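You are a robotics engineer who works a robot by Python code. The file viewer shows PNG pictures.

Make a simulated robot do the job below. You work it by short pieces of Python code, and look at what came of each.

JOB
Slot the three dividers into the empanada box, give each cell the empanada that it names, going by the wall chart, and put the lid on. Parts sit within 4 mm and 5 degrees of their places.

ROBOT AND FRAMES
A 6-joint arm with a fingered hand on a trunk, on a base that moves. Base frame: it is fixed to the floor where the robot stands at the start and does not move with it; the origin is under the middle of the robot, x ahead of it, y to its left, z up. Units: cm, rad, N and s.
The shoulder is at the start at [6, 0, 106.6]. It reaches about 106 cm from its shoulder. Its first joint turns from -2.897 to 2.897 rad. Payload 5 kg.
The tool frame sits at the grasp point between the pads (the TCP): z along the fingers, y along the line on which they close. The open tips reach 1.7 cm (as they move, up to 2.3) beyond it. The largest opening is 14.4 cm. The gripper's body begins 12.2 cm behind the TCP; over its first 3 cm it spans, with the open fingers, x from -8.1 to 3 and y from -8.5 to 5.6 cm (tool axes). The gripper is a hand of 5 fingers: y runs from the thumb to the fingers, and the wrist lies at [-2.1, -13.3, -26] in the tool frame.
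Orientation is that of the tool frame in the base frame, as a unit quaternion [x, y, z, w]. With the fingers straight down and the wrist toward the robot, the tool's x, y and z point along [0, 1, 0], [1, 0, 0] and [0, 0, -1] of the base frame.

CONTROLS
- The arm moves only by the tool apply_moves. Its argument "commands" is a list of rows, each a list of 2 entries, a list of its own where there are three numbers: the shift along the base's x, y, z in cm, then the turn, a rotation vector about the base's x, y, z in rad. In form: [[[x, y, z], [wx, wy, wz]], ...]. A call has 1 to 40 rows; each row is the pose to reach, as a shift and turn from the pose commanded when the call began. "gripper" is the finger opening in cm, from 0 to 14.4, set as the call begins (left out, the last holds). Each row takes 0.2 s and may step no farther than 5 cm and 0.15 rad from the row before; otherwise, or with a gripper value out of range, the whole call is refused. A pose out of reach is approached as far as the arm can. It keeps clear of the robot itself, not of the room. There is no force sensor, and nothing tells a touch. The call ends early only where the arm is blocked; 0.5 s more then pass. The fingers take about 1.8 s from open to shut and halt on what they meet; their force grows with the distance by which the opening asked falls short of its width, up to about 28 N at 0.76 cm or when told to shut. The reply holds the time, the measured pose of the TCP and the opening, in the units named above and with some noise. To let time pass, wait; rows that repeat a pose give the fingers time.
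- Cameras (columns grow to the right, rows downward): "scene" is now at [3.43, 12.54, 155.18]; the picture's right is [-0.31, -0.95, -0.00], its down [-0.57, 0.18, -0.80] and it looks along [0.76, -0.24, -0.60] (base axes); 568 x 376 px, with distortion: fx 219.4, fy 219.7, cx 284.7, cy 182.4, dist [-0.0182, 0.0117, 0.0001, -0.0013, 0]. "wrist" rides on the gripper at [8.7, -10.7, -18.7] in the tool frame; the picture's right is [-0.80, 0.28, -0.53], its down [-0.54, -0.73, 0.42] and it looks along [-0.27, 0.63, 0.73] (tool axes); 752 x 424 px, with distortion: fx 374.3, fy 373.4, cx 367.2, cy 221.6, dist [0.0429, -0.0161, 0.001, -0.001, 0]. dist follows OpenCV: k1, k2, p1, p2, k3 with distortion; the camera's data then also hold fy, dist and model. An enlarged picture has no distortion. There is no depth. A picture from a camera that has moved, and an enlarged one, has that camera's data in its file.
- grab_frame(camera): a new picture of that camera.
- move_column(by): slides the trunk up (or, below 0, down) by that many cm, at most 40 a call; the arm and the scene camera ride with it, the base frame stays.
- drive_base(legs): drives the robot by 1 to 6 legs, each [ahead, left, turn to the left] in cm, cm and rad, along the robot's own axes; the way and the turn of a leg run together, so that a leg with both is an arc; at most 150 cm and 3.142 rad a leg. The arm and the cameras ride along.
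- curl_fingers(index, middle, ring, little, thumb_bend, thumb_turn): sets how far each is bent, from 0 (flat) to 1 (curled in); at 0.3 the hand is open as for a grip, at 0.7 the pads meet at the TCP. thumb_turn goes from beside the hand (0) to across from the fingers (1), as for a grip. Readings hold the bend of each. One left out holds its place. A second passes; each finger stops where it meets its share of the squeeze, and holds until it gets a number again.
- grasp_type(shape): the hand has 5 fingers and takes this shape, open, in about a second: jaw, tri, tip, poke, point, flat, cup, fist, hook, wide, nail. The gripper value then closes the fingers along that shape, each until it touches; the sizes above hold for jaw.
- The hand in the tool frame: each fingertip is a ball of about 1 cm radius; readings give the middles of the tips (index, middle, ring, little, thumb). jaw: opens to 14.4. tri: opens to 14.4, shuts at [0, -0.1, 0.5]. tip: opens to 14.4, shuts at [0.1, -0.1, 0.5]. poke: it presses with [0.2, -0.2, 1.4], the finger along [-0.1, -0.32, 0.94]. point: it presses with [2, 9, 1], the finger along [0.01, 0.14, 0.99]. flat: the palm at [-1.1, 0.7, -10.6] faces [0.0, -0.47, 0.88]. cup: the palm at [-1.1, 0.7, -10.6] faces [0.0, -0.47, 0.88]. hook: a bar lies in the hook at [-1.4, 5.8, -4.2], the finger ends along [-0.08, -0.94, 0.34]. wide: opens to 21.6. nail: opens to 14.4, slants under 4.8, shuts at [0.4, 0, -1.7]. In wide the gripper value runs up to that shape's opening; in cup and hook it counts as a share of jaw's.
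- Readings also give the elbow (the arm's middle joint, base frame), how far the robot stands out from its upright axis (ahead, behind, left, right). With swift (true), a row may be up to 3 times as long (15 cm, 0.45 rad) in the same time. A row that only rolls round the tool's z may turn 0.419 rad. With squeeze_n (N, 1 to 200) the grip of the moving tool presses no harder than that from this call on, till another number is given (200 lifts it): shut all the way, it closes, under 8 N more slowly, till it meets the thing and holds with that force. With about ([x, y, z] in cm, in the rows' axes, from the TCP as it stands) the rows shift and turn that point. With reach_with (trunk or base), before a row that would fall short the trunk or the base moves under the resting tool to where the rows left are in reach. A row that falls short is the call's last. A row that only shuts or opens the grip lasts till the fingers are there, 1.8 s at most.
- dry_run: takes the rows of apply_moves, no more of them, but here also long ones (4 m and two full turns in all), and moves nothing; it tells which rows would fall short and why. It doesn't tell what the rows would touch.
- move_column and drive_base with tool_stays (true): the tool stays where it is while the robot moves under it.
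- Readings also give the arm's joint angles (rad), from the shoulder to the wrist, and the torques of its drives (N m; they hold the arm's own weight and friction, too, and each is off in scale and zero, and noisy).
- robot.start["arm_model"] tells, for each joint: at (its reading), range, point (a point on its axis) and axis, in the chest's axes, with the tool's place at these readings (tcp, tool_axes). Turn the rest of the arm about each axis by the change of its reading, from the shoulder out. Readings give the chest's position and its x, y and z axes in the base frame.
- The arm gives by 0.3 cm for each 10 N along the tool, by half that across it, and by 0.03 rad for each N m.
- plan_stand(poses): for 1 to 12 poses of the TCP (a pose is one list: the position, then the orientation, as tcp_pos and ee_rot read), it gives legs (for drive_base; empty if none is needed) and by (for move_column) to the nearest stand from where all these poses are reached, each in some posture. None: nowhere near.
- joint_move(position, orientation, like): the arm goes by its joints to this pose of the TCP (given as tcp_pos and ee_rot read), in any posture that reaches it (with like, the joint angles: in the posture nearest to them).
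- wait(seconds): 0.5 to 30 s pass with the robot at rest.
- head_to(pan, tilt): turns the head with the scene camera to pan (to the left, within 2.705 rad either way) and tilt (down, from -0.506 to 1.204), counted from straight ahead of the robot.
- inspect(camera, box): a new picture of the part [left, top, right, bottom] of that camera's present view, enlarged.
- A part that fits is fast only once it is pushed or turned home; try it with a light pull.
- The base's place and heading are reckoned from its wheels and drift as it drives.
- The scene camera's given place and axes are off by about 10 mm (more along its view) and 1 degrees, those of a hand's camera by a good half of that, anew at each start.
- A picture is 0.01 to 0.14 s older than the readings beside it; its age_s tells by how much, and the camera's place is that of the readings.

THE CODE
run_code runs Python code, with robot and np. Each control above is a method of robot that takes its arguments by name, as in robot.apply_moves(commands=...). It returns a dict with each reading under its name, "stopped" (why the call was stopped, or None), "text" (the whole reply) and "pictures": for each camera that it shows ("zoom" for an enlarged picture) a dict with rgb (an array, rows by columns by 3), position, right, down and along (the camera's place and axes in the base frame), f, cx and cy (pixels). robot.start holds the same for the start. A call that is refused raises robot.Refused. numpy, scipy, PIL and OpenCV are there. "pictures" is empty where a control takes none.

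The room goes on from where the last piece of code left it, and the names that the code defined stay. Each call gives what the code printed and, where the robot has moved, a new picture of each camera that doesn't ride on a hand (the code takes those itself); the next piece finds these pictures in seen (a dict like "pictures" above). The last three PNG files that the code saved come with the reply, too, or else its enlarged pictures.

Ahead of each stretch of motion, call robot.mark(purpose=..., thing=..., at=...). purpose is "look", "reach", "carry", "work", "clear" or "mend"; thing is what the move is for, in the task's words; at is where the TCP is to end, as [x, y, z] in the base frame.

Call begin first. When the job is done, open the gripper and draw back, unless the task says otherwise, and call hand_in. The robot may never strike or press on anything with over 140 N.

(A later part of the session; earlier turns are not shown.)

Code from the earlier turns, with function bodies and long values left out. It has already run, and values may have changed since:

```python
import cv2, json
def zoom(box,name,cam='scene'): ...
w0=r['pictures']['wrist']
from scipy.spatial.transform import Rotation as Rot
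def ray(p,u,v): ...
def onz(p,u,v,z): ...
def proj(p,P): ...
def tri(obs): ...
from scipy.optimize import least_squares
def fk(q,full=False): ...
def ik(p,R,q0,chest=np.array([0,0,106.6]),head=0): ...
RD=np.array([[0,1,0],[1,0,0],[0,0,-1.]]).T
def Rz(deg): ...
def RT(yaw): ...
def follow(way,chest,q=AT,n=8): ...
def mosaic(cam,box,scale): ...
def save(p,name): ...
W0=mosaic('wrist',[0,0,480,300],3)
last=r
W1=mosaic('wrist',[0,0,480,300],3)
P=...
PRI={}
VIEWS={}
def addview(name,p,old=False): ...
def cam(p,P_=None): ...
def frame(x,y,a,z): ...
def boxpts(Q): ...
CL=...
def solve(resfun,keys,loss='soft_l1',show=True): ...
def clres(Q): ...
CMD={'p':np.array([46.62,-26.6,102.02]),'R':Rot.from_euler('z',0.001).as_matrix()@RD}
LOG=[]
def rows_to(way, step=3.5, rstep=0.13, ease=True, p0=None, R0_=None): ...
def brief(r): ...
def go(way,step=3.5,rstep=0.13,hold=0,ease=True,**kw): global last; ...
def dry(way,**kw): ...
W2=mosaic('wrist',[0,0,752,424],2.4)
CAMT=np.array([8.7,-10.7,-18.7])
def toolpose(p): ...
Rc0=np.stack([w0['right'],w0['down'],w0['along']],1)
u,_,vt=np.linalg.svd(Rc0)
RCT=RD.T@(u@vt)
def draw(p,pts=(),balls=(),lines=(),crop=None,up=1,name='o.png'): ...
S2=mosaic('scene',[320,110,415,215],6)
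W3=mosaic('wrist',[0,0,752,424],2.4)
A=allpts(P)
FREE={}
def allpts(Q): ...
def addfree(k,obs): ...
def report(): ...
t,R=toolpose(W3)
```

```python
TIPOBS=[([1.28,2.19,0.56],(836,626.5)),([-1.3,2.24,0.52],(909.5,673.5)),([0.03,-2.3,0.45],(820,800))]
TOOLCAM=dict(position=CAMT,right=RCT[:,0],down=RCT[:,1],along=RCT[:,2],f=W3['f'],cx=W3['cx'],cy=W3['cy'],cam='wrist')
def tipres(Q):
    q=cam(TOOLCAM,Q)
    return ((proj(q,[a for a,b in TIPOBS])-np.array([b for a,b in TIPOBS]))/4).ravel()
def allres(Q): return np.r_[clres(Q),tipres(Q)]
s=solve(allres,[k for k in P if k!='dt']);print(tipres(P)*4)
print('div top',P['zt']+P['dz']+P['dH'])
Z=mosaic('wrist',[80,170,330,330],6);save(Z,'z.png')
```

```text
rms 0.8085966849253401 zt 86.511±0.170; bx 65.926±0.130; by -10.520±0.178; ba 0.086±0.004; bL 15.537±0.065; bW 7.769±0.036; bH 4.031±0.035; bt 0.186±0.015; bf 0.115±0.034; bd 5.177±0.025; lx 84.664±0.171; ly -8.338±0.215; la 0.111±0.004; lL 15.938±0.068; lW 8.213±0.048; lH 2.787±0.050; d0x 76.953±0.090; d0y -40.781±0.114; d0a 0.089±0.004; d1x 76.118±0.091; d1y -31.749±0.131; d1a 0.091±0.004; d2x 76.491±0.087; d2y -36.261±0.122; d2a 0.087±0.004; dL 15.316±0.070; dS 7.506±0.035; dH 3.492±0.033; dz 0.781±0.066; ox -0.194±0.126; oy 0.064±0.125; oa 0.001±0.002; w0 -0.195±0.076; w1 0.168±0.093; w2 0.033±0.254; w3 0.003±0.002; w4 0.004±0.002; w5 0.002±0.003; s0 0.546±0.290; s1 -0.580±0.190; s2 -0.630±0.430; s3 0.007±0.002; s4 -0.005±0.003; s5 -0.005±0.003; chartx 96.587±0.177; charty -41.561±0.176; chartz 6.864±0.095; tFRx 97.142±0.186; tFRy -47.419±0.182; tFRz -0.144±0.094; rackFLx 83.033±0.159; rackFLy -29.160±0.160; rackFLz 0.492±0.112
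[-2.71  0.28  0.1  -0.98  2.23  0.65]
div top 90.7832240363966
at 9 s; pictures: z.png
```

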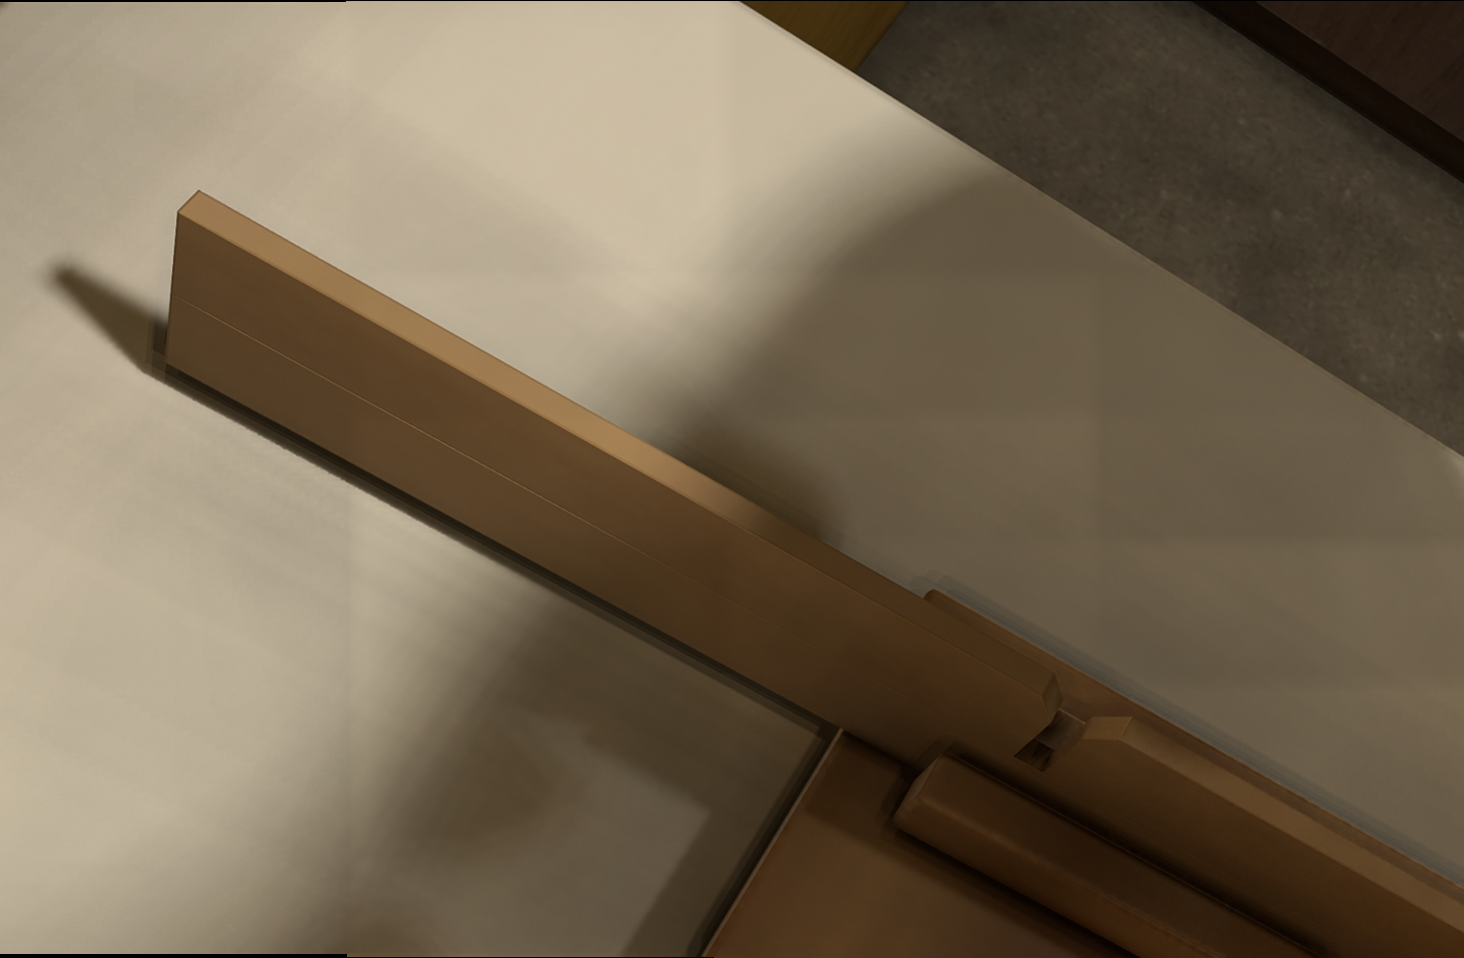

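```python
Z['name']='W3';q=cam(Z)
def loc(i,X):
    a=P['d%da'%i];d=np.array(X)-[P['d%dx'%i],P['d%dy'%i],P['zt']+P['dz']]
    return Rot.from_euler('z',-a).as_matrix()@d
def onface(q,u,v,i,off):
    o,d=ray(q,u,v);a=P['d%da'%i];n=np.array([-np.sin(a),np.cos(a),0]);p0=np.array([P['d%dx'%i],P['d%dy'%i],0])+n*off
    return o+d*((p0-o)@n)/(d@n)
top=P['zt']+P['dz']+P['dH']
for k,uv in dict(a=(178,211),b=(199,190),c=(1043,692),d=(1055,674),e=(1121,742),f=(1133,717),g=(1464,937),h=(1464,906)).items(): print(k,loc(0,onz(q,*uv,top)))
for k,uv in dict(botF=(166,366),midF=(176,297),slotb1=(1014,756),slotb2=(1043,772),ch1=(1049,723),ch2=(1079,738),rackcontact=(850,735)).items(): print(k,loc(0,onface(q,*uv,0,.15)))
for k,obs in dict(rail1=dict(W2=(665,324),W3=(558,703)),rail2=dict(W2=(655,334),W3=(548,717))).items(): print(k,loc(0,tri([(cam(VIEWS[n]),*uv) for n,uv in obs.items()])[0]))
```

```text
a [15.37  0.17  3.49]
b [15.37 -0.12  3.49]
c [5.73 0.14 3.49]
d [ 5.7  -0.11  3.49]
e [4.71 0.2  3.49]
f [ 4.72 -0.12  3.49]
g [0.1  0.23 3.49]
h [ 0.24 -0.1   3.49]
botF [15.36  0.15 -0.25]
midF [15.32  0.15  1.56]
slotb1 [5.4  0.15 1.59]
slotb2 [5.02 0.15 1.59]
ch1 [5.42 0.15 2.88]
ch2 [5.05 0.15 2.92]
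rackcontact [ 6.99  0.15 -0.24]
rail1 [6.16 0.39 0.83]
rail2 [6.13 0.61 0.07]
at 9 s; pictures: none, as the robot has not moved
```

```python
qt=cam(TOOLCAM)
for k,uv in dict(dj=(822,815),djo=(810,876),mj=(930,830),mjo=(925,875)).items():
    o,d=ray(qt,*uv);print(k,o+d*(1.1-o[0])/d[0])
r=go([([76.9,-40.88,90.15],RT(-84.9))],step=2,gripper=1.6)
W4=mosaic('wrist',[0,100,560,424],3);addview('W4',W4)
t,R=toolpose(W4);print(t,Rot.from_matrix(R@CMD['R'].T).as_rotvec().round(4).tolist())
draw(W4,pts=list(allpts(P).values()));
```

```text
dj [ 1.1  -3.72 -2.08]
djo [ 1.1  -5.07 -2.43]
mj [ 1.1  -4.85 -6.25]
mjo [ 1.1  -5.63 -6.42]
t 10.6 stop None tcp [76.81, -40.75, 90.18] cmd [ 76.9  -40.88  90.15] rot err [0.004, -0.002, 0.003] w 1.57 
  q [0.452, 0.604, 0.0, 1.236, -0.974, 1.215, 0.955] tau [1.13, -33.1, 0.96, -17.49, -1.64, -1.22, 0.21] chest [9.87, 0.07, 96.74] 
  tips [[1.17, 1.46, 0.27], [-1.21, 1.36, 0.26], [-3.46, -0.91, -8.21], [-5.06, -1.07, -8.99], [0.09, -0.92, 0.03]] bend [0.7, 0.69, 0.97, 0.97, 0.65, 1.0]
[ 76.91 -40.96  90.28] [0.0021, -0.001, 0.0055]
at 11 s; pictures: scene, o.png
```

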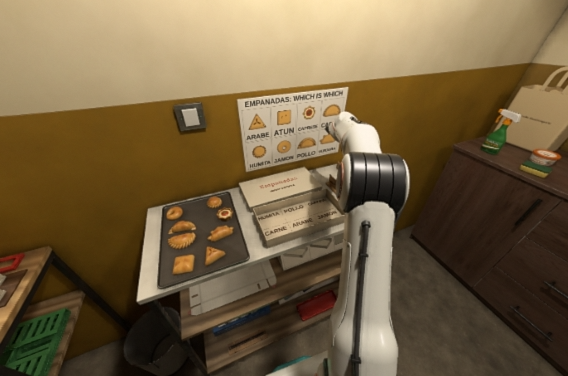

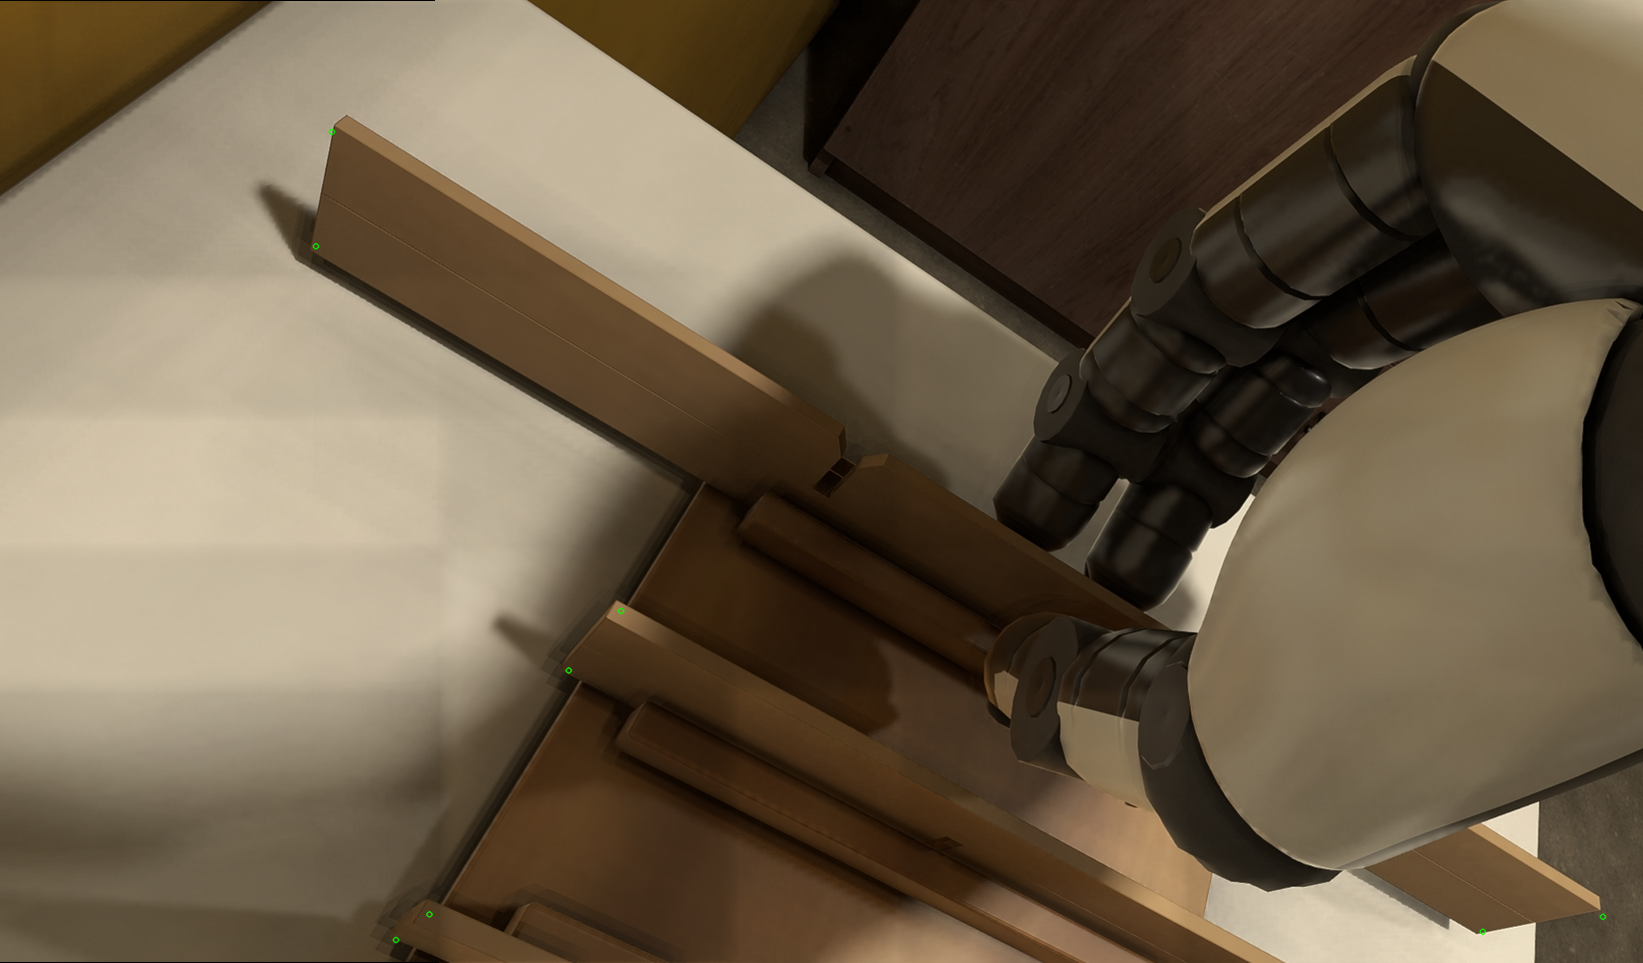

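```python
t,R=toolpose(W4)
draw(W4,balls=[(t+R@np.array(f),1) for f in last['fingertips']]+[(t+R@np.array(f),1) for f in ([1.28,1.8,.55],[-1.3,1.85,.55],[0,-1.9,.45])],crop=(850,350,1350,850),up=2);
print(last['text'])
```

```text
time_s: 10.6
tcp_pos: [76.81, -40.75, 90.18]
ee_rot: [0.999, 0.046, 0.001, -0.002]
gripper_width: 1.57
shape: tri
bend: [0.7, 0.69, 0.97, 0.97, 0.65, 1.0]
fingertips: [[1.17, 1.46, 0.27], [-1.21, 1.36, 0.26], [-3.46, -0.91, -8.21], [-5.06, -1.07, -8.99], [0.09, -0.92, 0.03]]
joint angles: [0.452, 0.604, 0.0, 1.236, -0.974, 1.215, 0.955]
joint torques: [1.13, -33.1, 0.96, -17.49, -1.64, -1.22, 0.21]
elbow: [36.78, -10.24, 123.54]
joints allow a turn about the tool's z of: [0.698, -2.269]
trunk travel left (down, up): [-37.5, 21.5]
robot x, y, heading: [9.93, 0.07, 0.002]
stands out: [76.3, 31.9, 31.9, 48.4]
chest position: [9.87, 0.07, 96.74]
chest axes: [[1.0, 0.0011, -0.0013], [-0.0011, 1.0, 0.0006], [0.0013, -0.0006, 1.0]]
head pan, tilt: [-0.311, 0.646]
at 11 s; pictures: o.png
```

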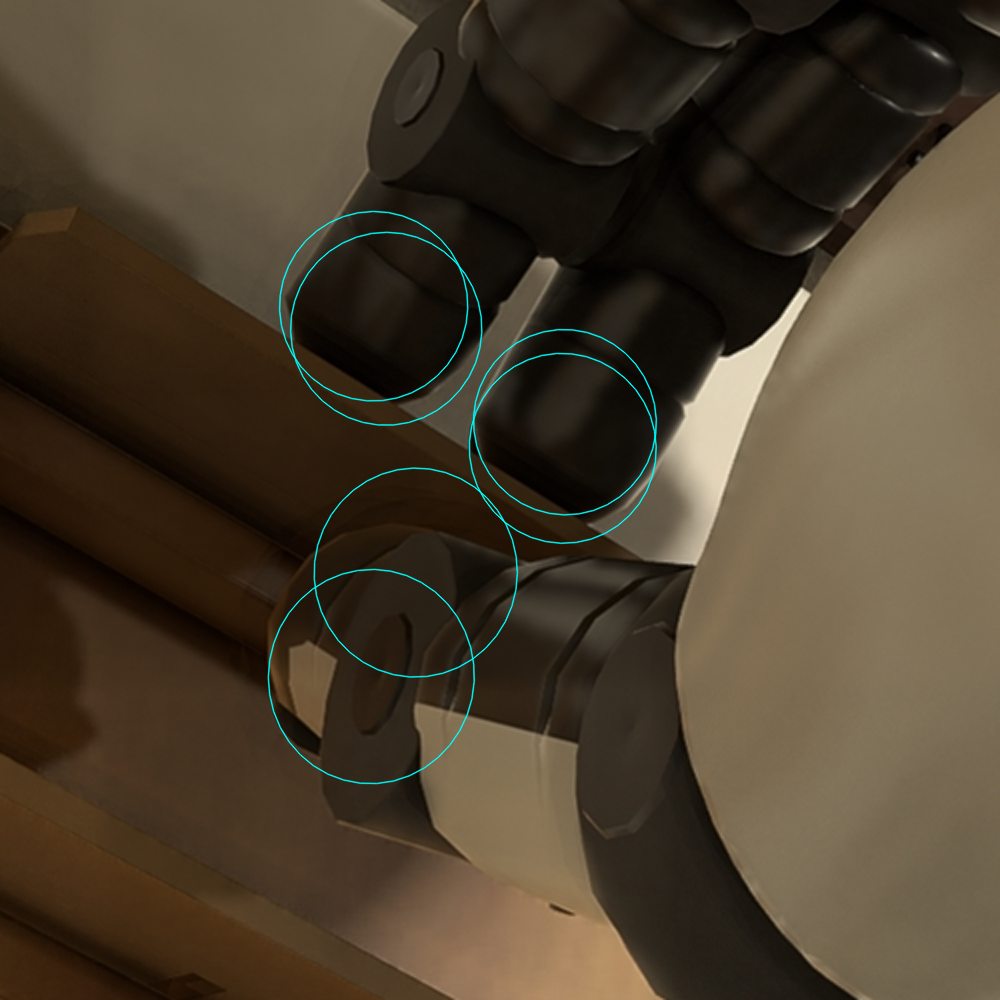

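```python
def toolcam(p):
    q=dict(TOOLCAM);q.update(f=p['f'],cx=p['cx'],cy=p['cy']);return cam(q)
def onx(q,u,v,x):
    o,d=ray(q,u,v);return o+d*(x-o[0])/d[0]
for p,dd in ((W3,dict(dj=(822,815,1.1),mj=(930,830,1.1),ij=(850,539,2.3),ipj=(936,431,2.3))),(W4,dict(dj=(1042,686,1.1),mj=(1166,708,1.1),ij=(1059,394,2.3),ipj=(1166,260,2.3)))):
    for k,a in dd.items(): print(k,onx(toolcam(p),*a))
Z=mosaic('wrist',[310,220,435,360],6);save(cv2.convertScaleAbs(Z['rgb'],alpha=2.2),'z.png')
```

```text
dj [ 1.1  -3.72 -2.08]
mj [ 1.1  -4.85 -6.25]
ij [ 2.3   3.79 -0.96]
ipj [ 2.3   5.81 -3.99]
dj [ 1.1  -3.06 -2.17]
mj [ 1.1  -4.33 -6.14]
ij [ 2.3   3.26 -1.11]
ipj [ 2.3   5.24 -4.08]
at 11 s; pictures: z.png
```

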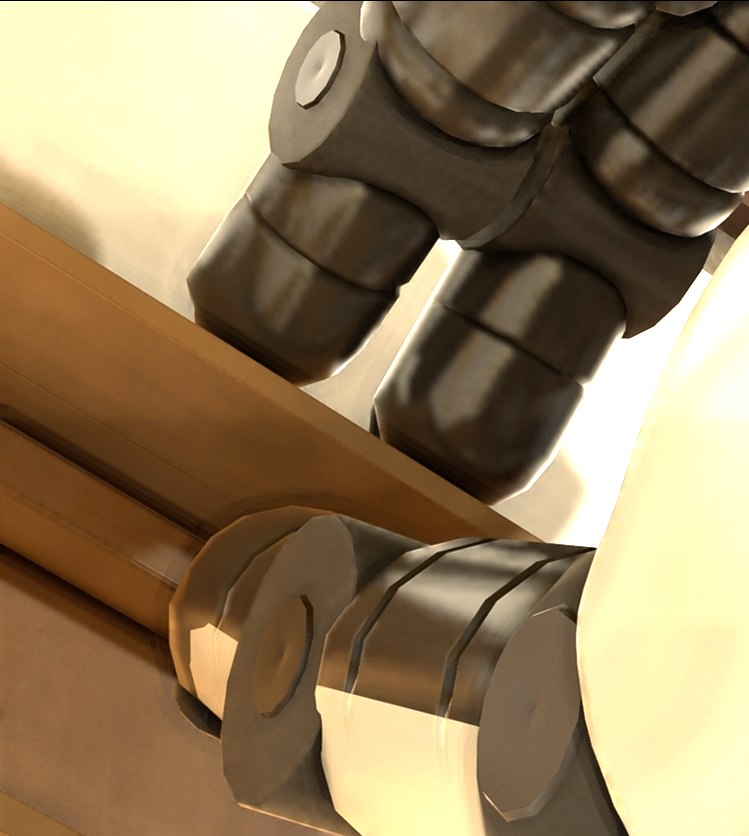

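```python
r=go([(CMD['p'],CMD['R'])],gripper=0,squeeze_n=14)
W5=mosaic('wrist',[0,100,560,424],3);addview('W5',W5)
t,R=toolpose(W5)
draw(W5,pts=list(allpts(P).values()),balls=[(t+R@np.array(f),1) for f in last['fingertips']]);
```

```text
t 12.4 stop None tcp [76.81, -40.76, 90.18] cmd [ 76.9  -40.88  90.15] rot err [0.004, -0.002, 0.003] w 0.0 
  q [0.452, 0.602, 0.0, 1.236, -0.974, 1.213, 0.955] tau [0.39, -33.03, 0.96, -17.48, -1.6, -1.21, 0.24] chest [9.87, 0.07, 96.74] 
  tips [[1.19, 0.99, 0.49], [-1.25, 0.9, 0.6], [-3.51, -0.95, -8.72], [-5.06, -0.99, -9.63], [0.02, -1.02, 0.37]] bend [0.7, 0.7, 0.99, 1.0, 0.7, 1.0]
at 12 s; pictures: scene, o.png
```

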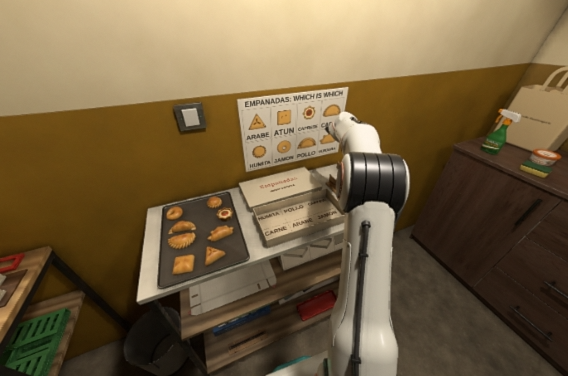

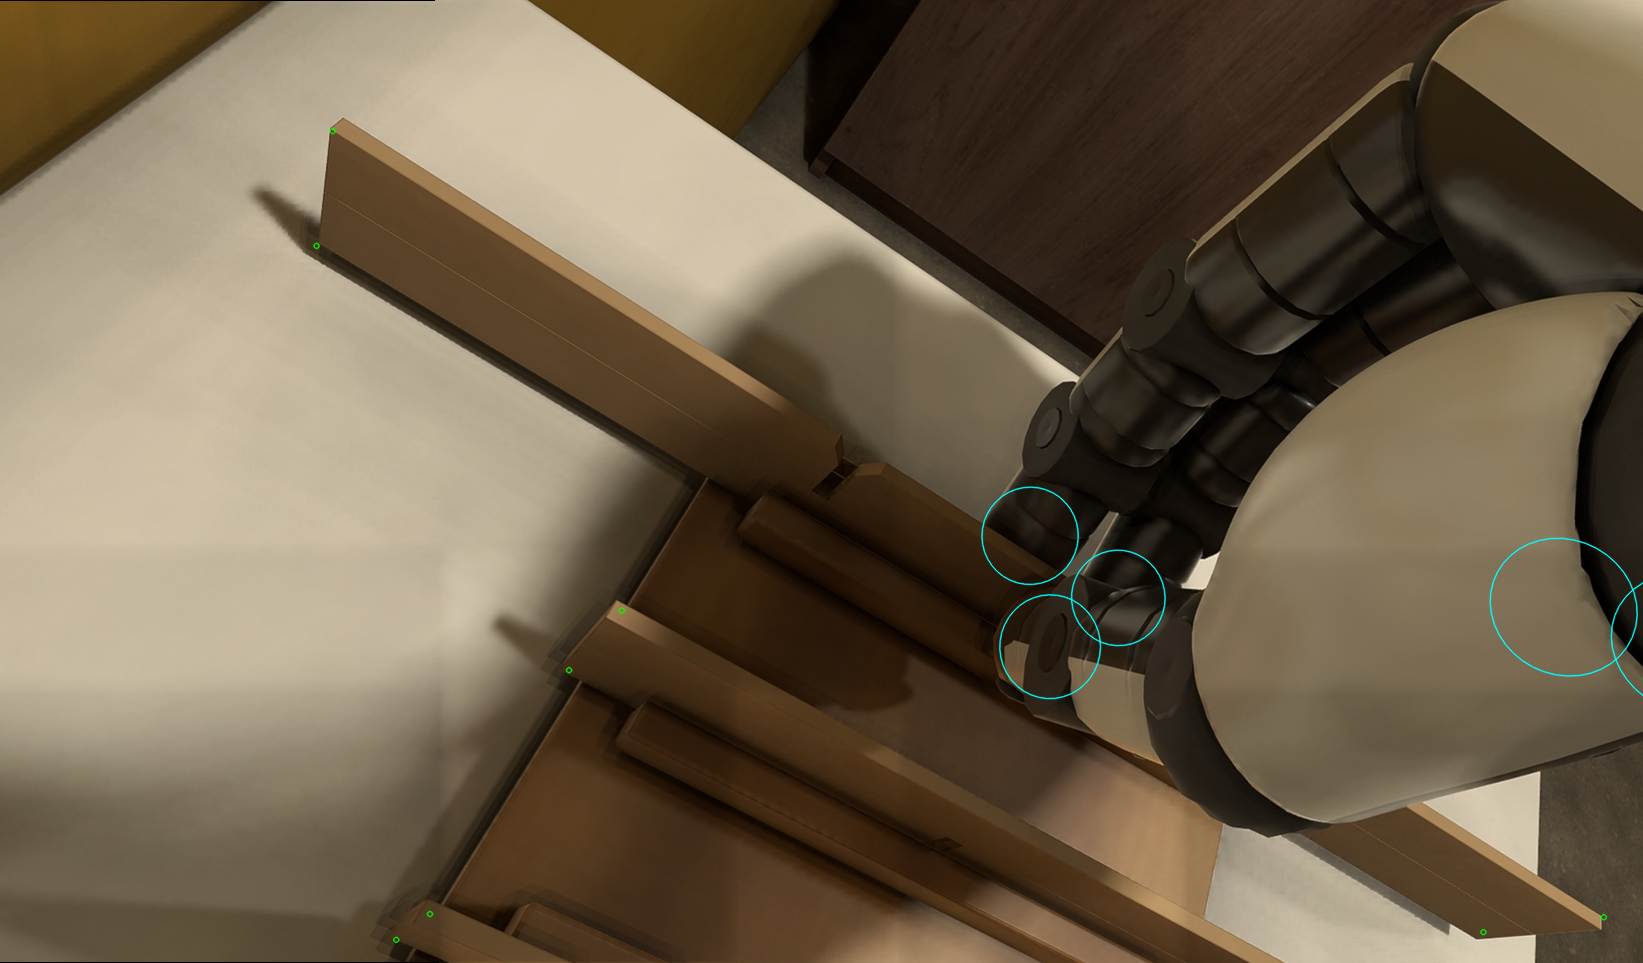

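```python
robot.mark(purpose='carry',thing='long divider',at=[65.93,-10.52,89.8])
p=CMD['p'].copy()
r=go([(p+[0,0,2],CMD['R'],1.2),(p+[0,0,5.5],CMD['R'],2.2)])
W6=mosaic('wrist',[0,100,560,424],3);addview('W6',W6)
draw(W6,pts=list(allpts(P).values()));
```

```text
t 13.8 stop None tcp [77.03, -40.98, 95.76] cmd [ 76.9  -40.88  95.65] rot err [0.004, -0.002, 0.003] w 0.0 
  q [0.452, 0.595, 0.0, 1.115, -0.977, 1.342, 0.827] tau [0.53, -31.95, 1.09, -17.25, -1.76, -1.38, 0.15] chest [9.86, 0.07, 96.74] 
  tips [[1.16, 1.03, 0.49], [-1.25, 0.9, 0.6], [-3.41, -0.62, -9.25], [-5.35, -0.79, -10.03], [0.02, -1.02, 0.37]] bend [0.7, 0.7, 1.0, 1.0, 0.7, 1.0]
at 14 s; pictures: scene, o.png
```

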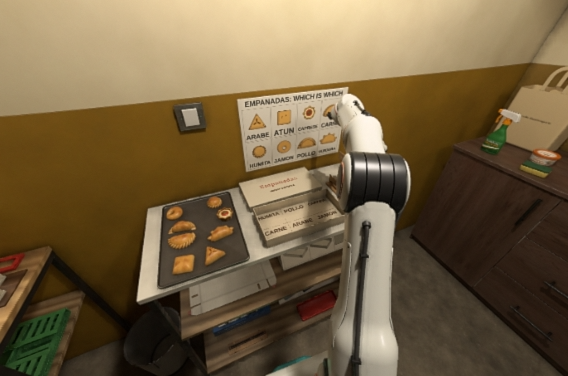

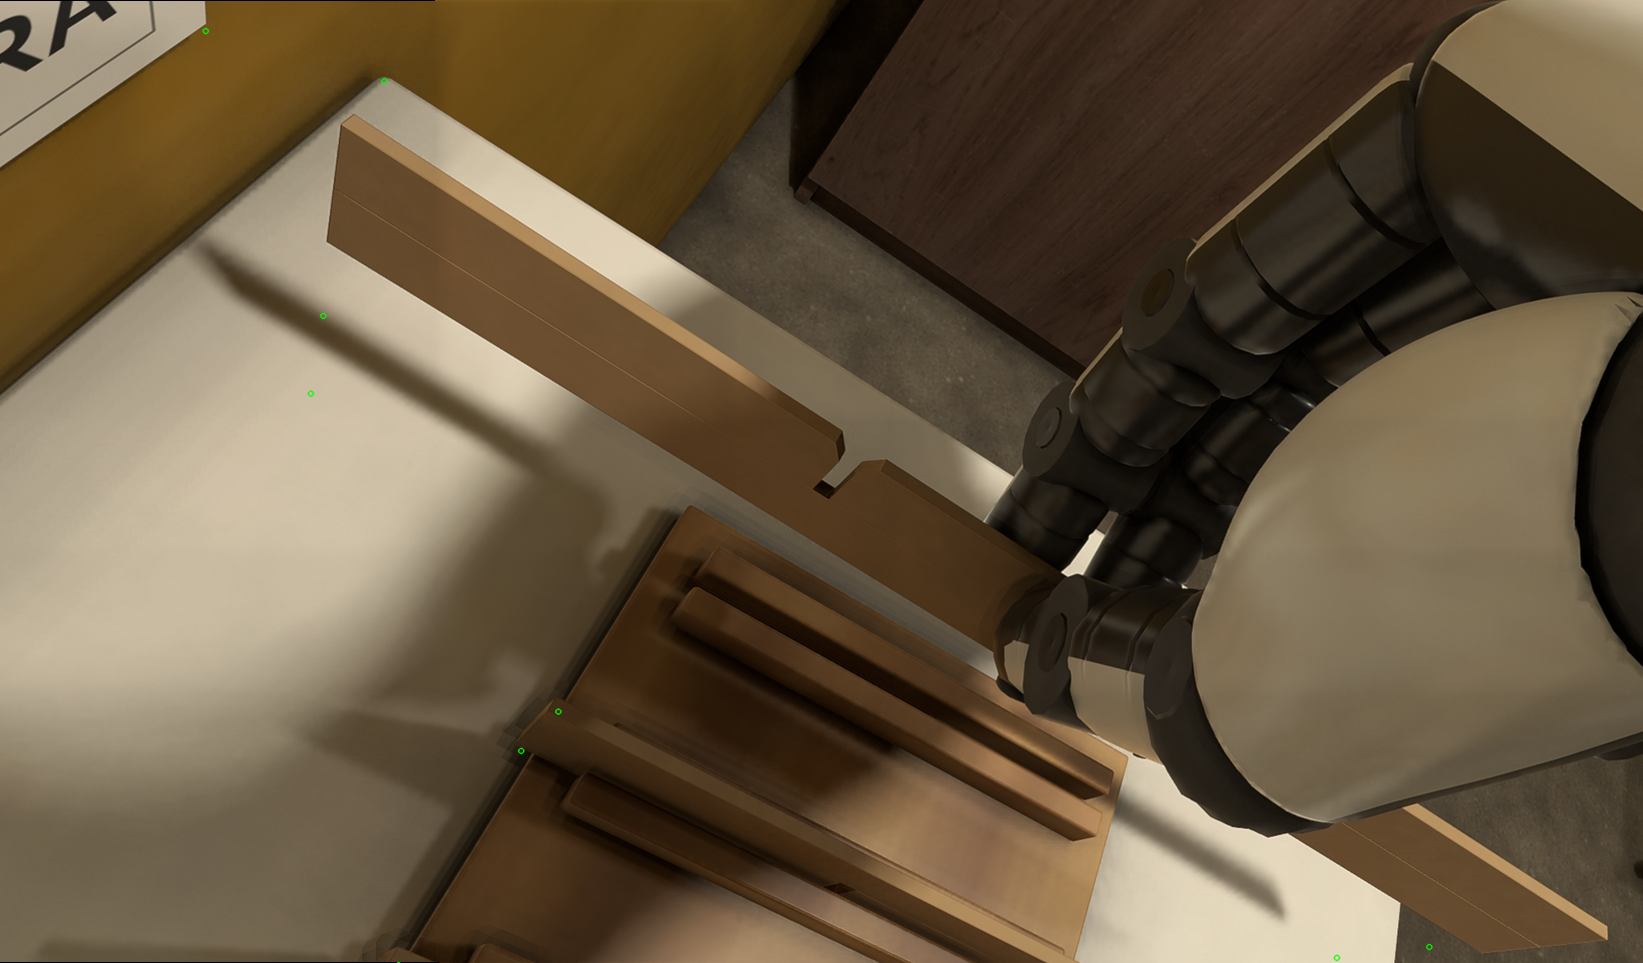

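```python
def zm(u,v,cam_='wrist',scale=6):
    W,H=(752,424) if cam_=='wrist' else (568,376)
    tw,th=W/scale,H/scale
    a=min(max(u-tw/2,0),W-tw);c=min(max(v-th/2,0),H-th)
    z=dict(robot.inspect(camera=cam_,box=[float(a),float(c),float(a+tw),float(c+th)])['pictures']['zoom']);z['cam']=cam_
    return z
Za=zm(120,158);Zb=zm(290,258);Zc=zm(520,400)
save(Za,'a.png');save(Zb,'b.png');save(Zc,'c.png')
```

```text
at 14 s; pictures: a.png, b.png, c.png
```

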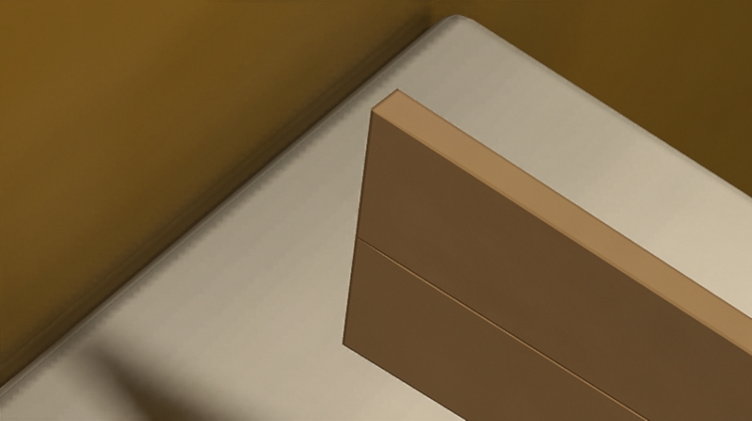

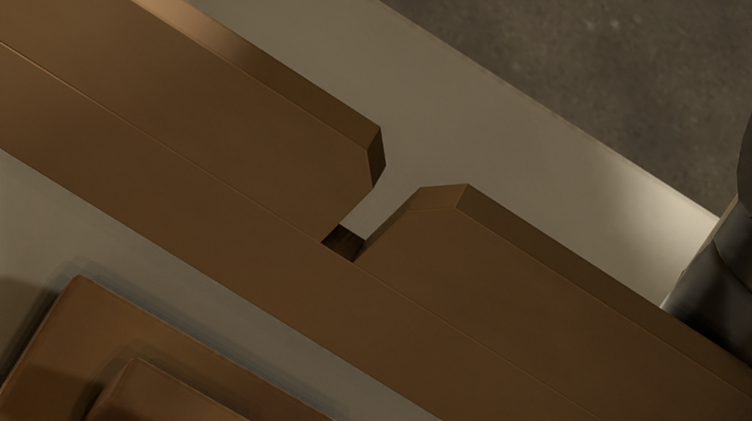

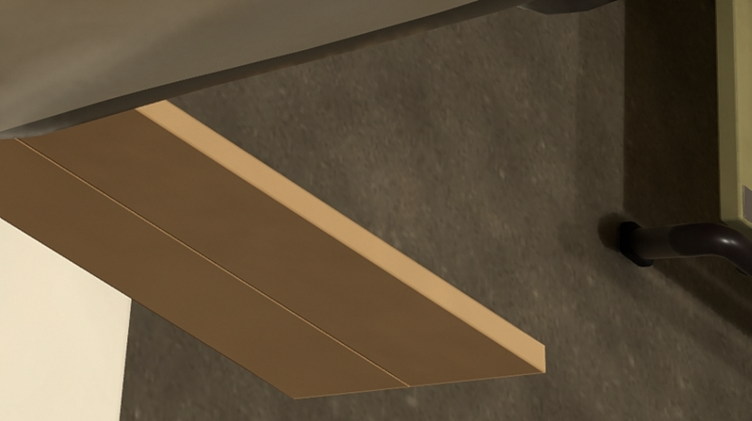

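```python
def fitpose(obs,model,x0,extra0,pri=None):
    # obs: list of (pic,key,(u,v)); model(extra)->dict of local points; pose in the tool frame
    ks=list(extra0)
    def f(x):
        R=Rot.from_rotvec(x[3:6]).as_matrix();E=dict(zip(ks,x[6:]));M=model(E)
        r=[proj(toolcam(p),R@np.array(M[k])+x[:3])[0]-uv for p,k,uv in obs]
        return np.r_[np.concatenate(r),[(E[k]-m)/s for k,(m,s) in (pri or {}).items()]]
    s=least_squares(f,np.r_[x0,[extra0[k] for k in ks]])
    sd=np.sqrt(np.diag(np.linalg.pinv(s.jac.T@s.jac)))
    print('rms',np.sqrt(np.mean(s.fun**2)).round(2),'pos',s.x[:3].round(3).tolist(),sd[:3].round(3).tolist(),'rot deg',np.degrees(s.x[3:6]),np.degrees(sd[3:6]),{k:(round(v,3),round(e,3)) for k,v,e in zip(ks,s.x[6:],sd[6:])})
    return s.x[:3],Rot.from_rotvec(s.x[3:6]).as_matrix(),dict(zip(ks,s.x[6:]))
def mlong(E):
    L,H,m,t,s,w,cw,cd=[E[k] for k in('L','H','m','t','s','w','cw','cd')];h=t/2
    return dict(Ft=(L,-h,0),Ft2=(L,h,0),Fm=(L,-h,m),Fb=(L,-h,H),Nt=(-L,-h,0),Nt2=(-L,h,0),Nm=(-L,-h,m),Nb=(-L,-h,H),
     s1=(s+w,-h,m),s2=(s-w,-h,m),s1b=(s+w,h,m),s2b=(s-w,h,m),c1=(s+cw,-h,0),c1b=(s+cw,h,0),c2=(s-cw,-h,0),c2b=(s-cw,h,0),k1=(s+w,-h,cd),k1b=(s+w,h,cd),k2b=(s-w,h,cd))
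obs=[(Za,'Ft',(371.5,110)),(Za,'Ft2',(398,89)),(Za,'Fm',(358,237)),(Za,'Fb',(342.5,344)),(Zc,'Nt',(545.5,372.5)),(Zc,'Nt2',(545,345)),(Zc,'Nm',(411,387)),(Zc,'Nb',(295,399)),
(Zb,'s1',(320,242.5)),(Zb,'s2',(352.5,263)),(Zb,'s1b',(339,223)),(Zb,'s2b',(366,240)),(Zb,'c1',(366,150)),(Zb,'c1b',(380,126)),(Zb,'c2',(455.5,207)),(Zb,'c2b',(469,183)),(Zb,'k1',(373,188)),(Zb,'k1b',(386,166)),(Zb,'k2b',(421,187))]
hp,hR,E0=fitpose(obs,mlong,[0,0,-.6,0,0,0],dict(L=15.32,H=3.7,m=1.85,t=.3,s=5.17,w=.2,cw=.5,cd=.6),dict(L=(15.32,.001)))
```

```text
rms 1.04 pos [0.167, -0.102, -0.454] [0.023, 0.013, 0.019] rot deg [ 2.11 -1.    2.18] [0.15 0.13 0.08] {'L': (np.float64(15.32), np.float64(0.001)), 'H': (np.float64(3.618), np.float64(0.015)), 'm': (np.float64(1.851), np.float64(0.01)), 't': (np.float64(0.305), np.float64(0.005)), 's': (np.float64(5.13), np.float64(0.026)), 'w': (np.float64(0.186), np.float64(0.004)), 'cw': (np.float64(0.501), np.float64(0.005)), 'cd': (np.float64(0.5), np.float64(0.012))}
at 14 s; pictures: none, as the robot has not moved
```

```python
def objpose(p,Robj,hp_=None,hR_=None):
    a=hp if hp_ is None else hp_;b=hR if hR_ is None else hR_
    R=Robj@b.T;return np.array(p)-R@a,R
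byaw=np.degrees(P['ba']);rim=P['zt']+P['bH']
pt,Rt=objpose([P['bx'],P['by'],rim+3.6+0.9],RT(byaw-10))
print(pt)
way=[([73.5,-33,97],RT(-65)),([67.5,-16,97],RT(-20)),(pt,Rt)]
dry(way)
r=go(way)
W7=mosaic('wrist',[0,0,600,424],2.8);addview('W7',W7)
t,R=toolpose(W7);print(t,Rot.from_matrix(R@CMD['R'].T).as_rotvec().round(4).tolist())
draw(W7,pts=list(allpts(P).values())+[t+R@(hp+hR@np.array(v)) for k,v in mlong(E0).items() if k[0] in 'FN']);
```

```text
[ 66.04 -10.69  94.59]
every row is in reach
fingertips at the last pose, as now bent (base frame): [[67.1, -9.5, 94.1], [66.9, -11.9, 94.0], [64.9, -14.3, 103.8], [64.6, -16.1, 104.4], [65.1, -10.6, 94.1]]
t 17.5 stop None tcp [66.13, -10.56, 94.64] cmd [ 66.04 -10.69  94.59] rot err [-0.0, -0.001, -0.002] w 0.0 
  q [0.335, -0.148, 0.0, 2.114, 0.211, 0.632, -0.695] tau [0.69, -16.19, 1.24, -19.01, 1.18, -1.63, 0.21] chest [9.69, 0.01, 96.53] 
  tips [[1.24, 0.88, 0.52], [-1.28, 0.77, 0.58], [-3.41, -0.62, -9.25], [-5.35, -0.79, -10.03], [0.02, -1.02, 0.37]] bend [0.7, 0.7, 1.0, 1.0, 0.7, 1.0]
[ 66.19 -10.69  94.58] [0.0003, -0.0028, 0.0002]
at 18 s; pictures: scene, o.png
```

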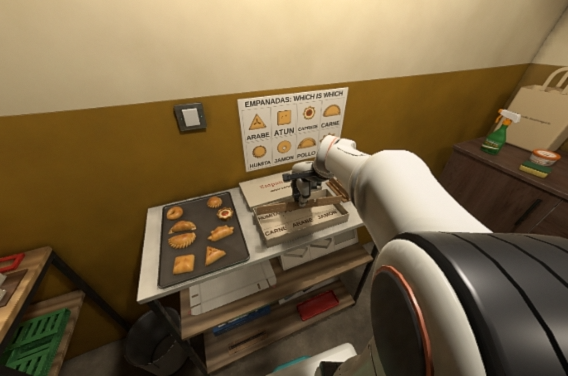

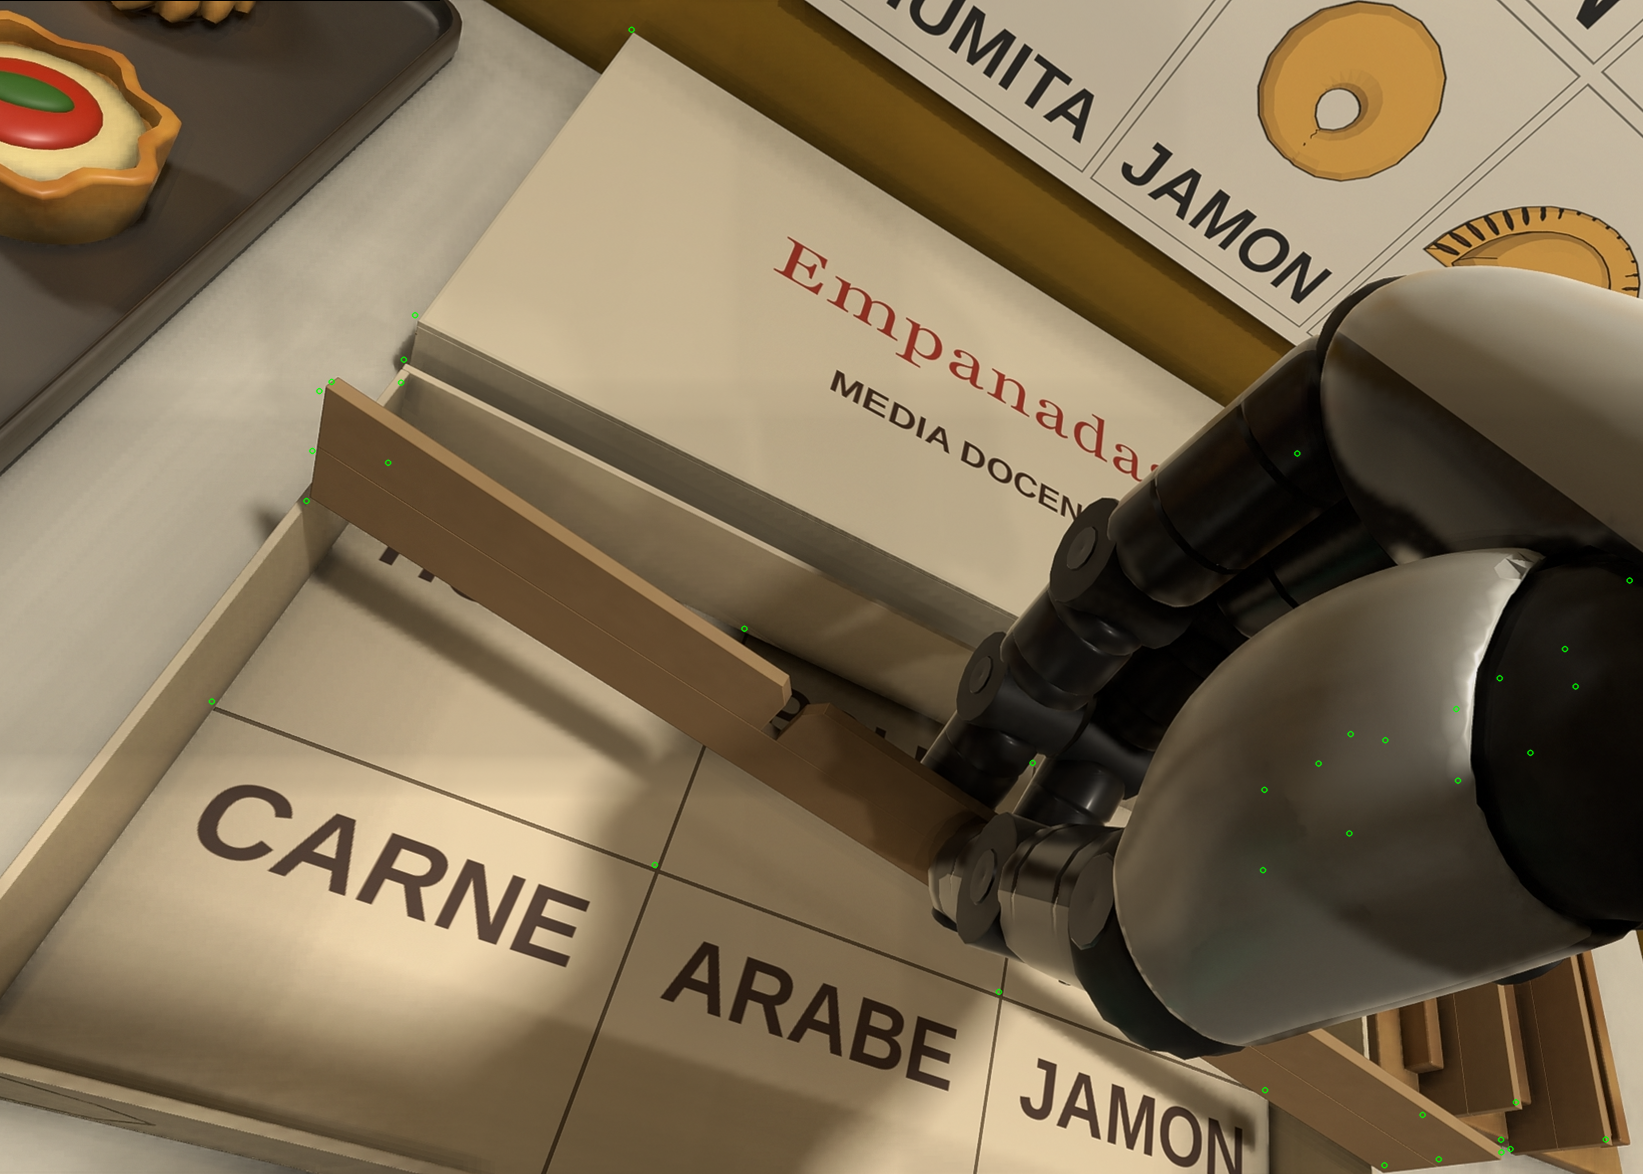

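```python
S7=mosaic('scene',[240,165,365,255],6);addview('S7',S7)
im=draw(S7,pts=list(boxpts(P).values())+[t+R@(hp+hR@np.array(v)) for k,v in mlong(E0).items() if k[0] in 'FN'],up=2)
save(cv2.resize(S7['rgb'],None,fx=2,fy=2,interpolation=cv2.INTER_CUBIC),'o.png')
Za=zm(128,160);Zc=zm(515,400);save(Za,'a.png');save(Zc,'c.png')
```

```text
at 18 s; pictures: o.png, a.png, c.png
```

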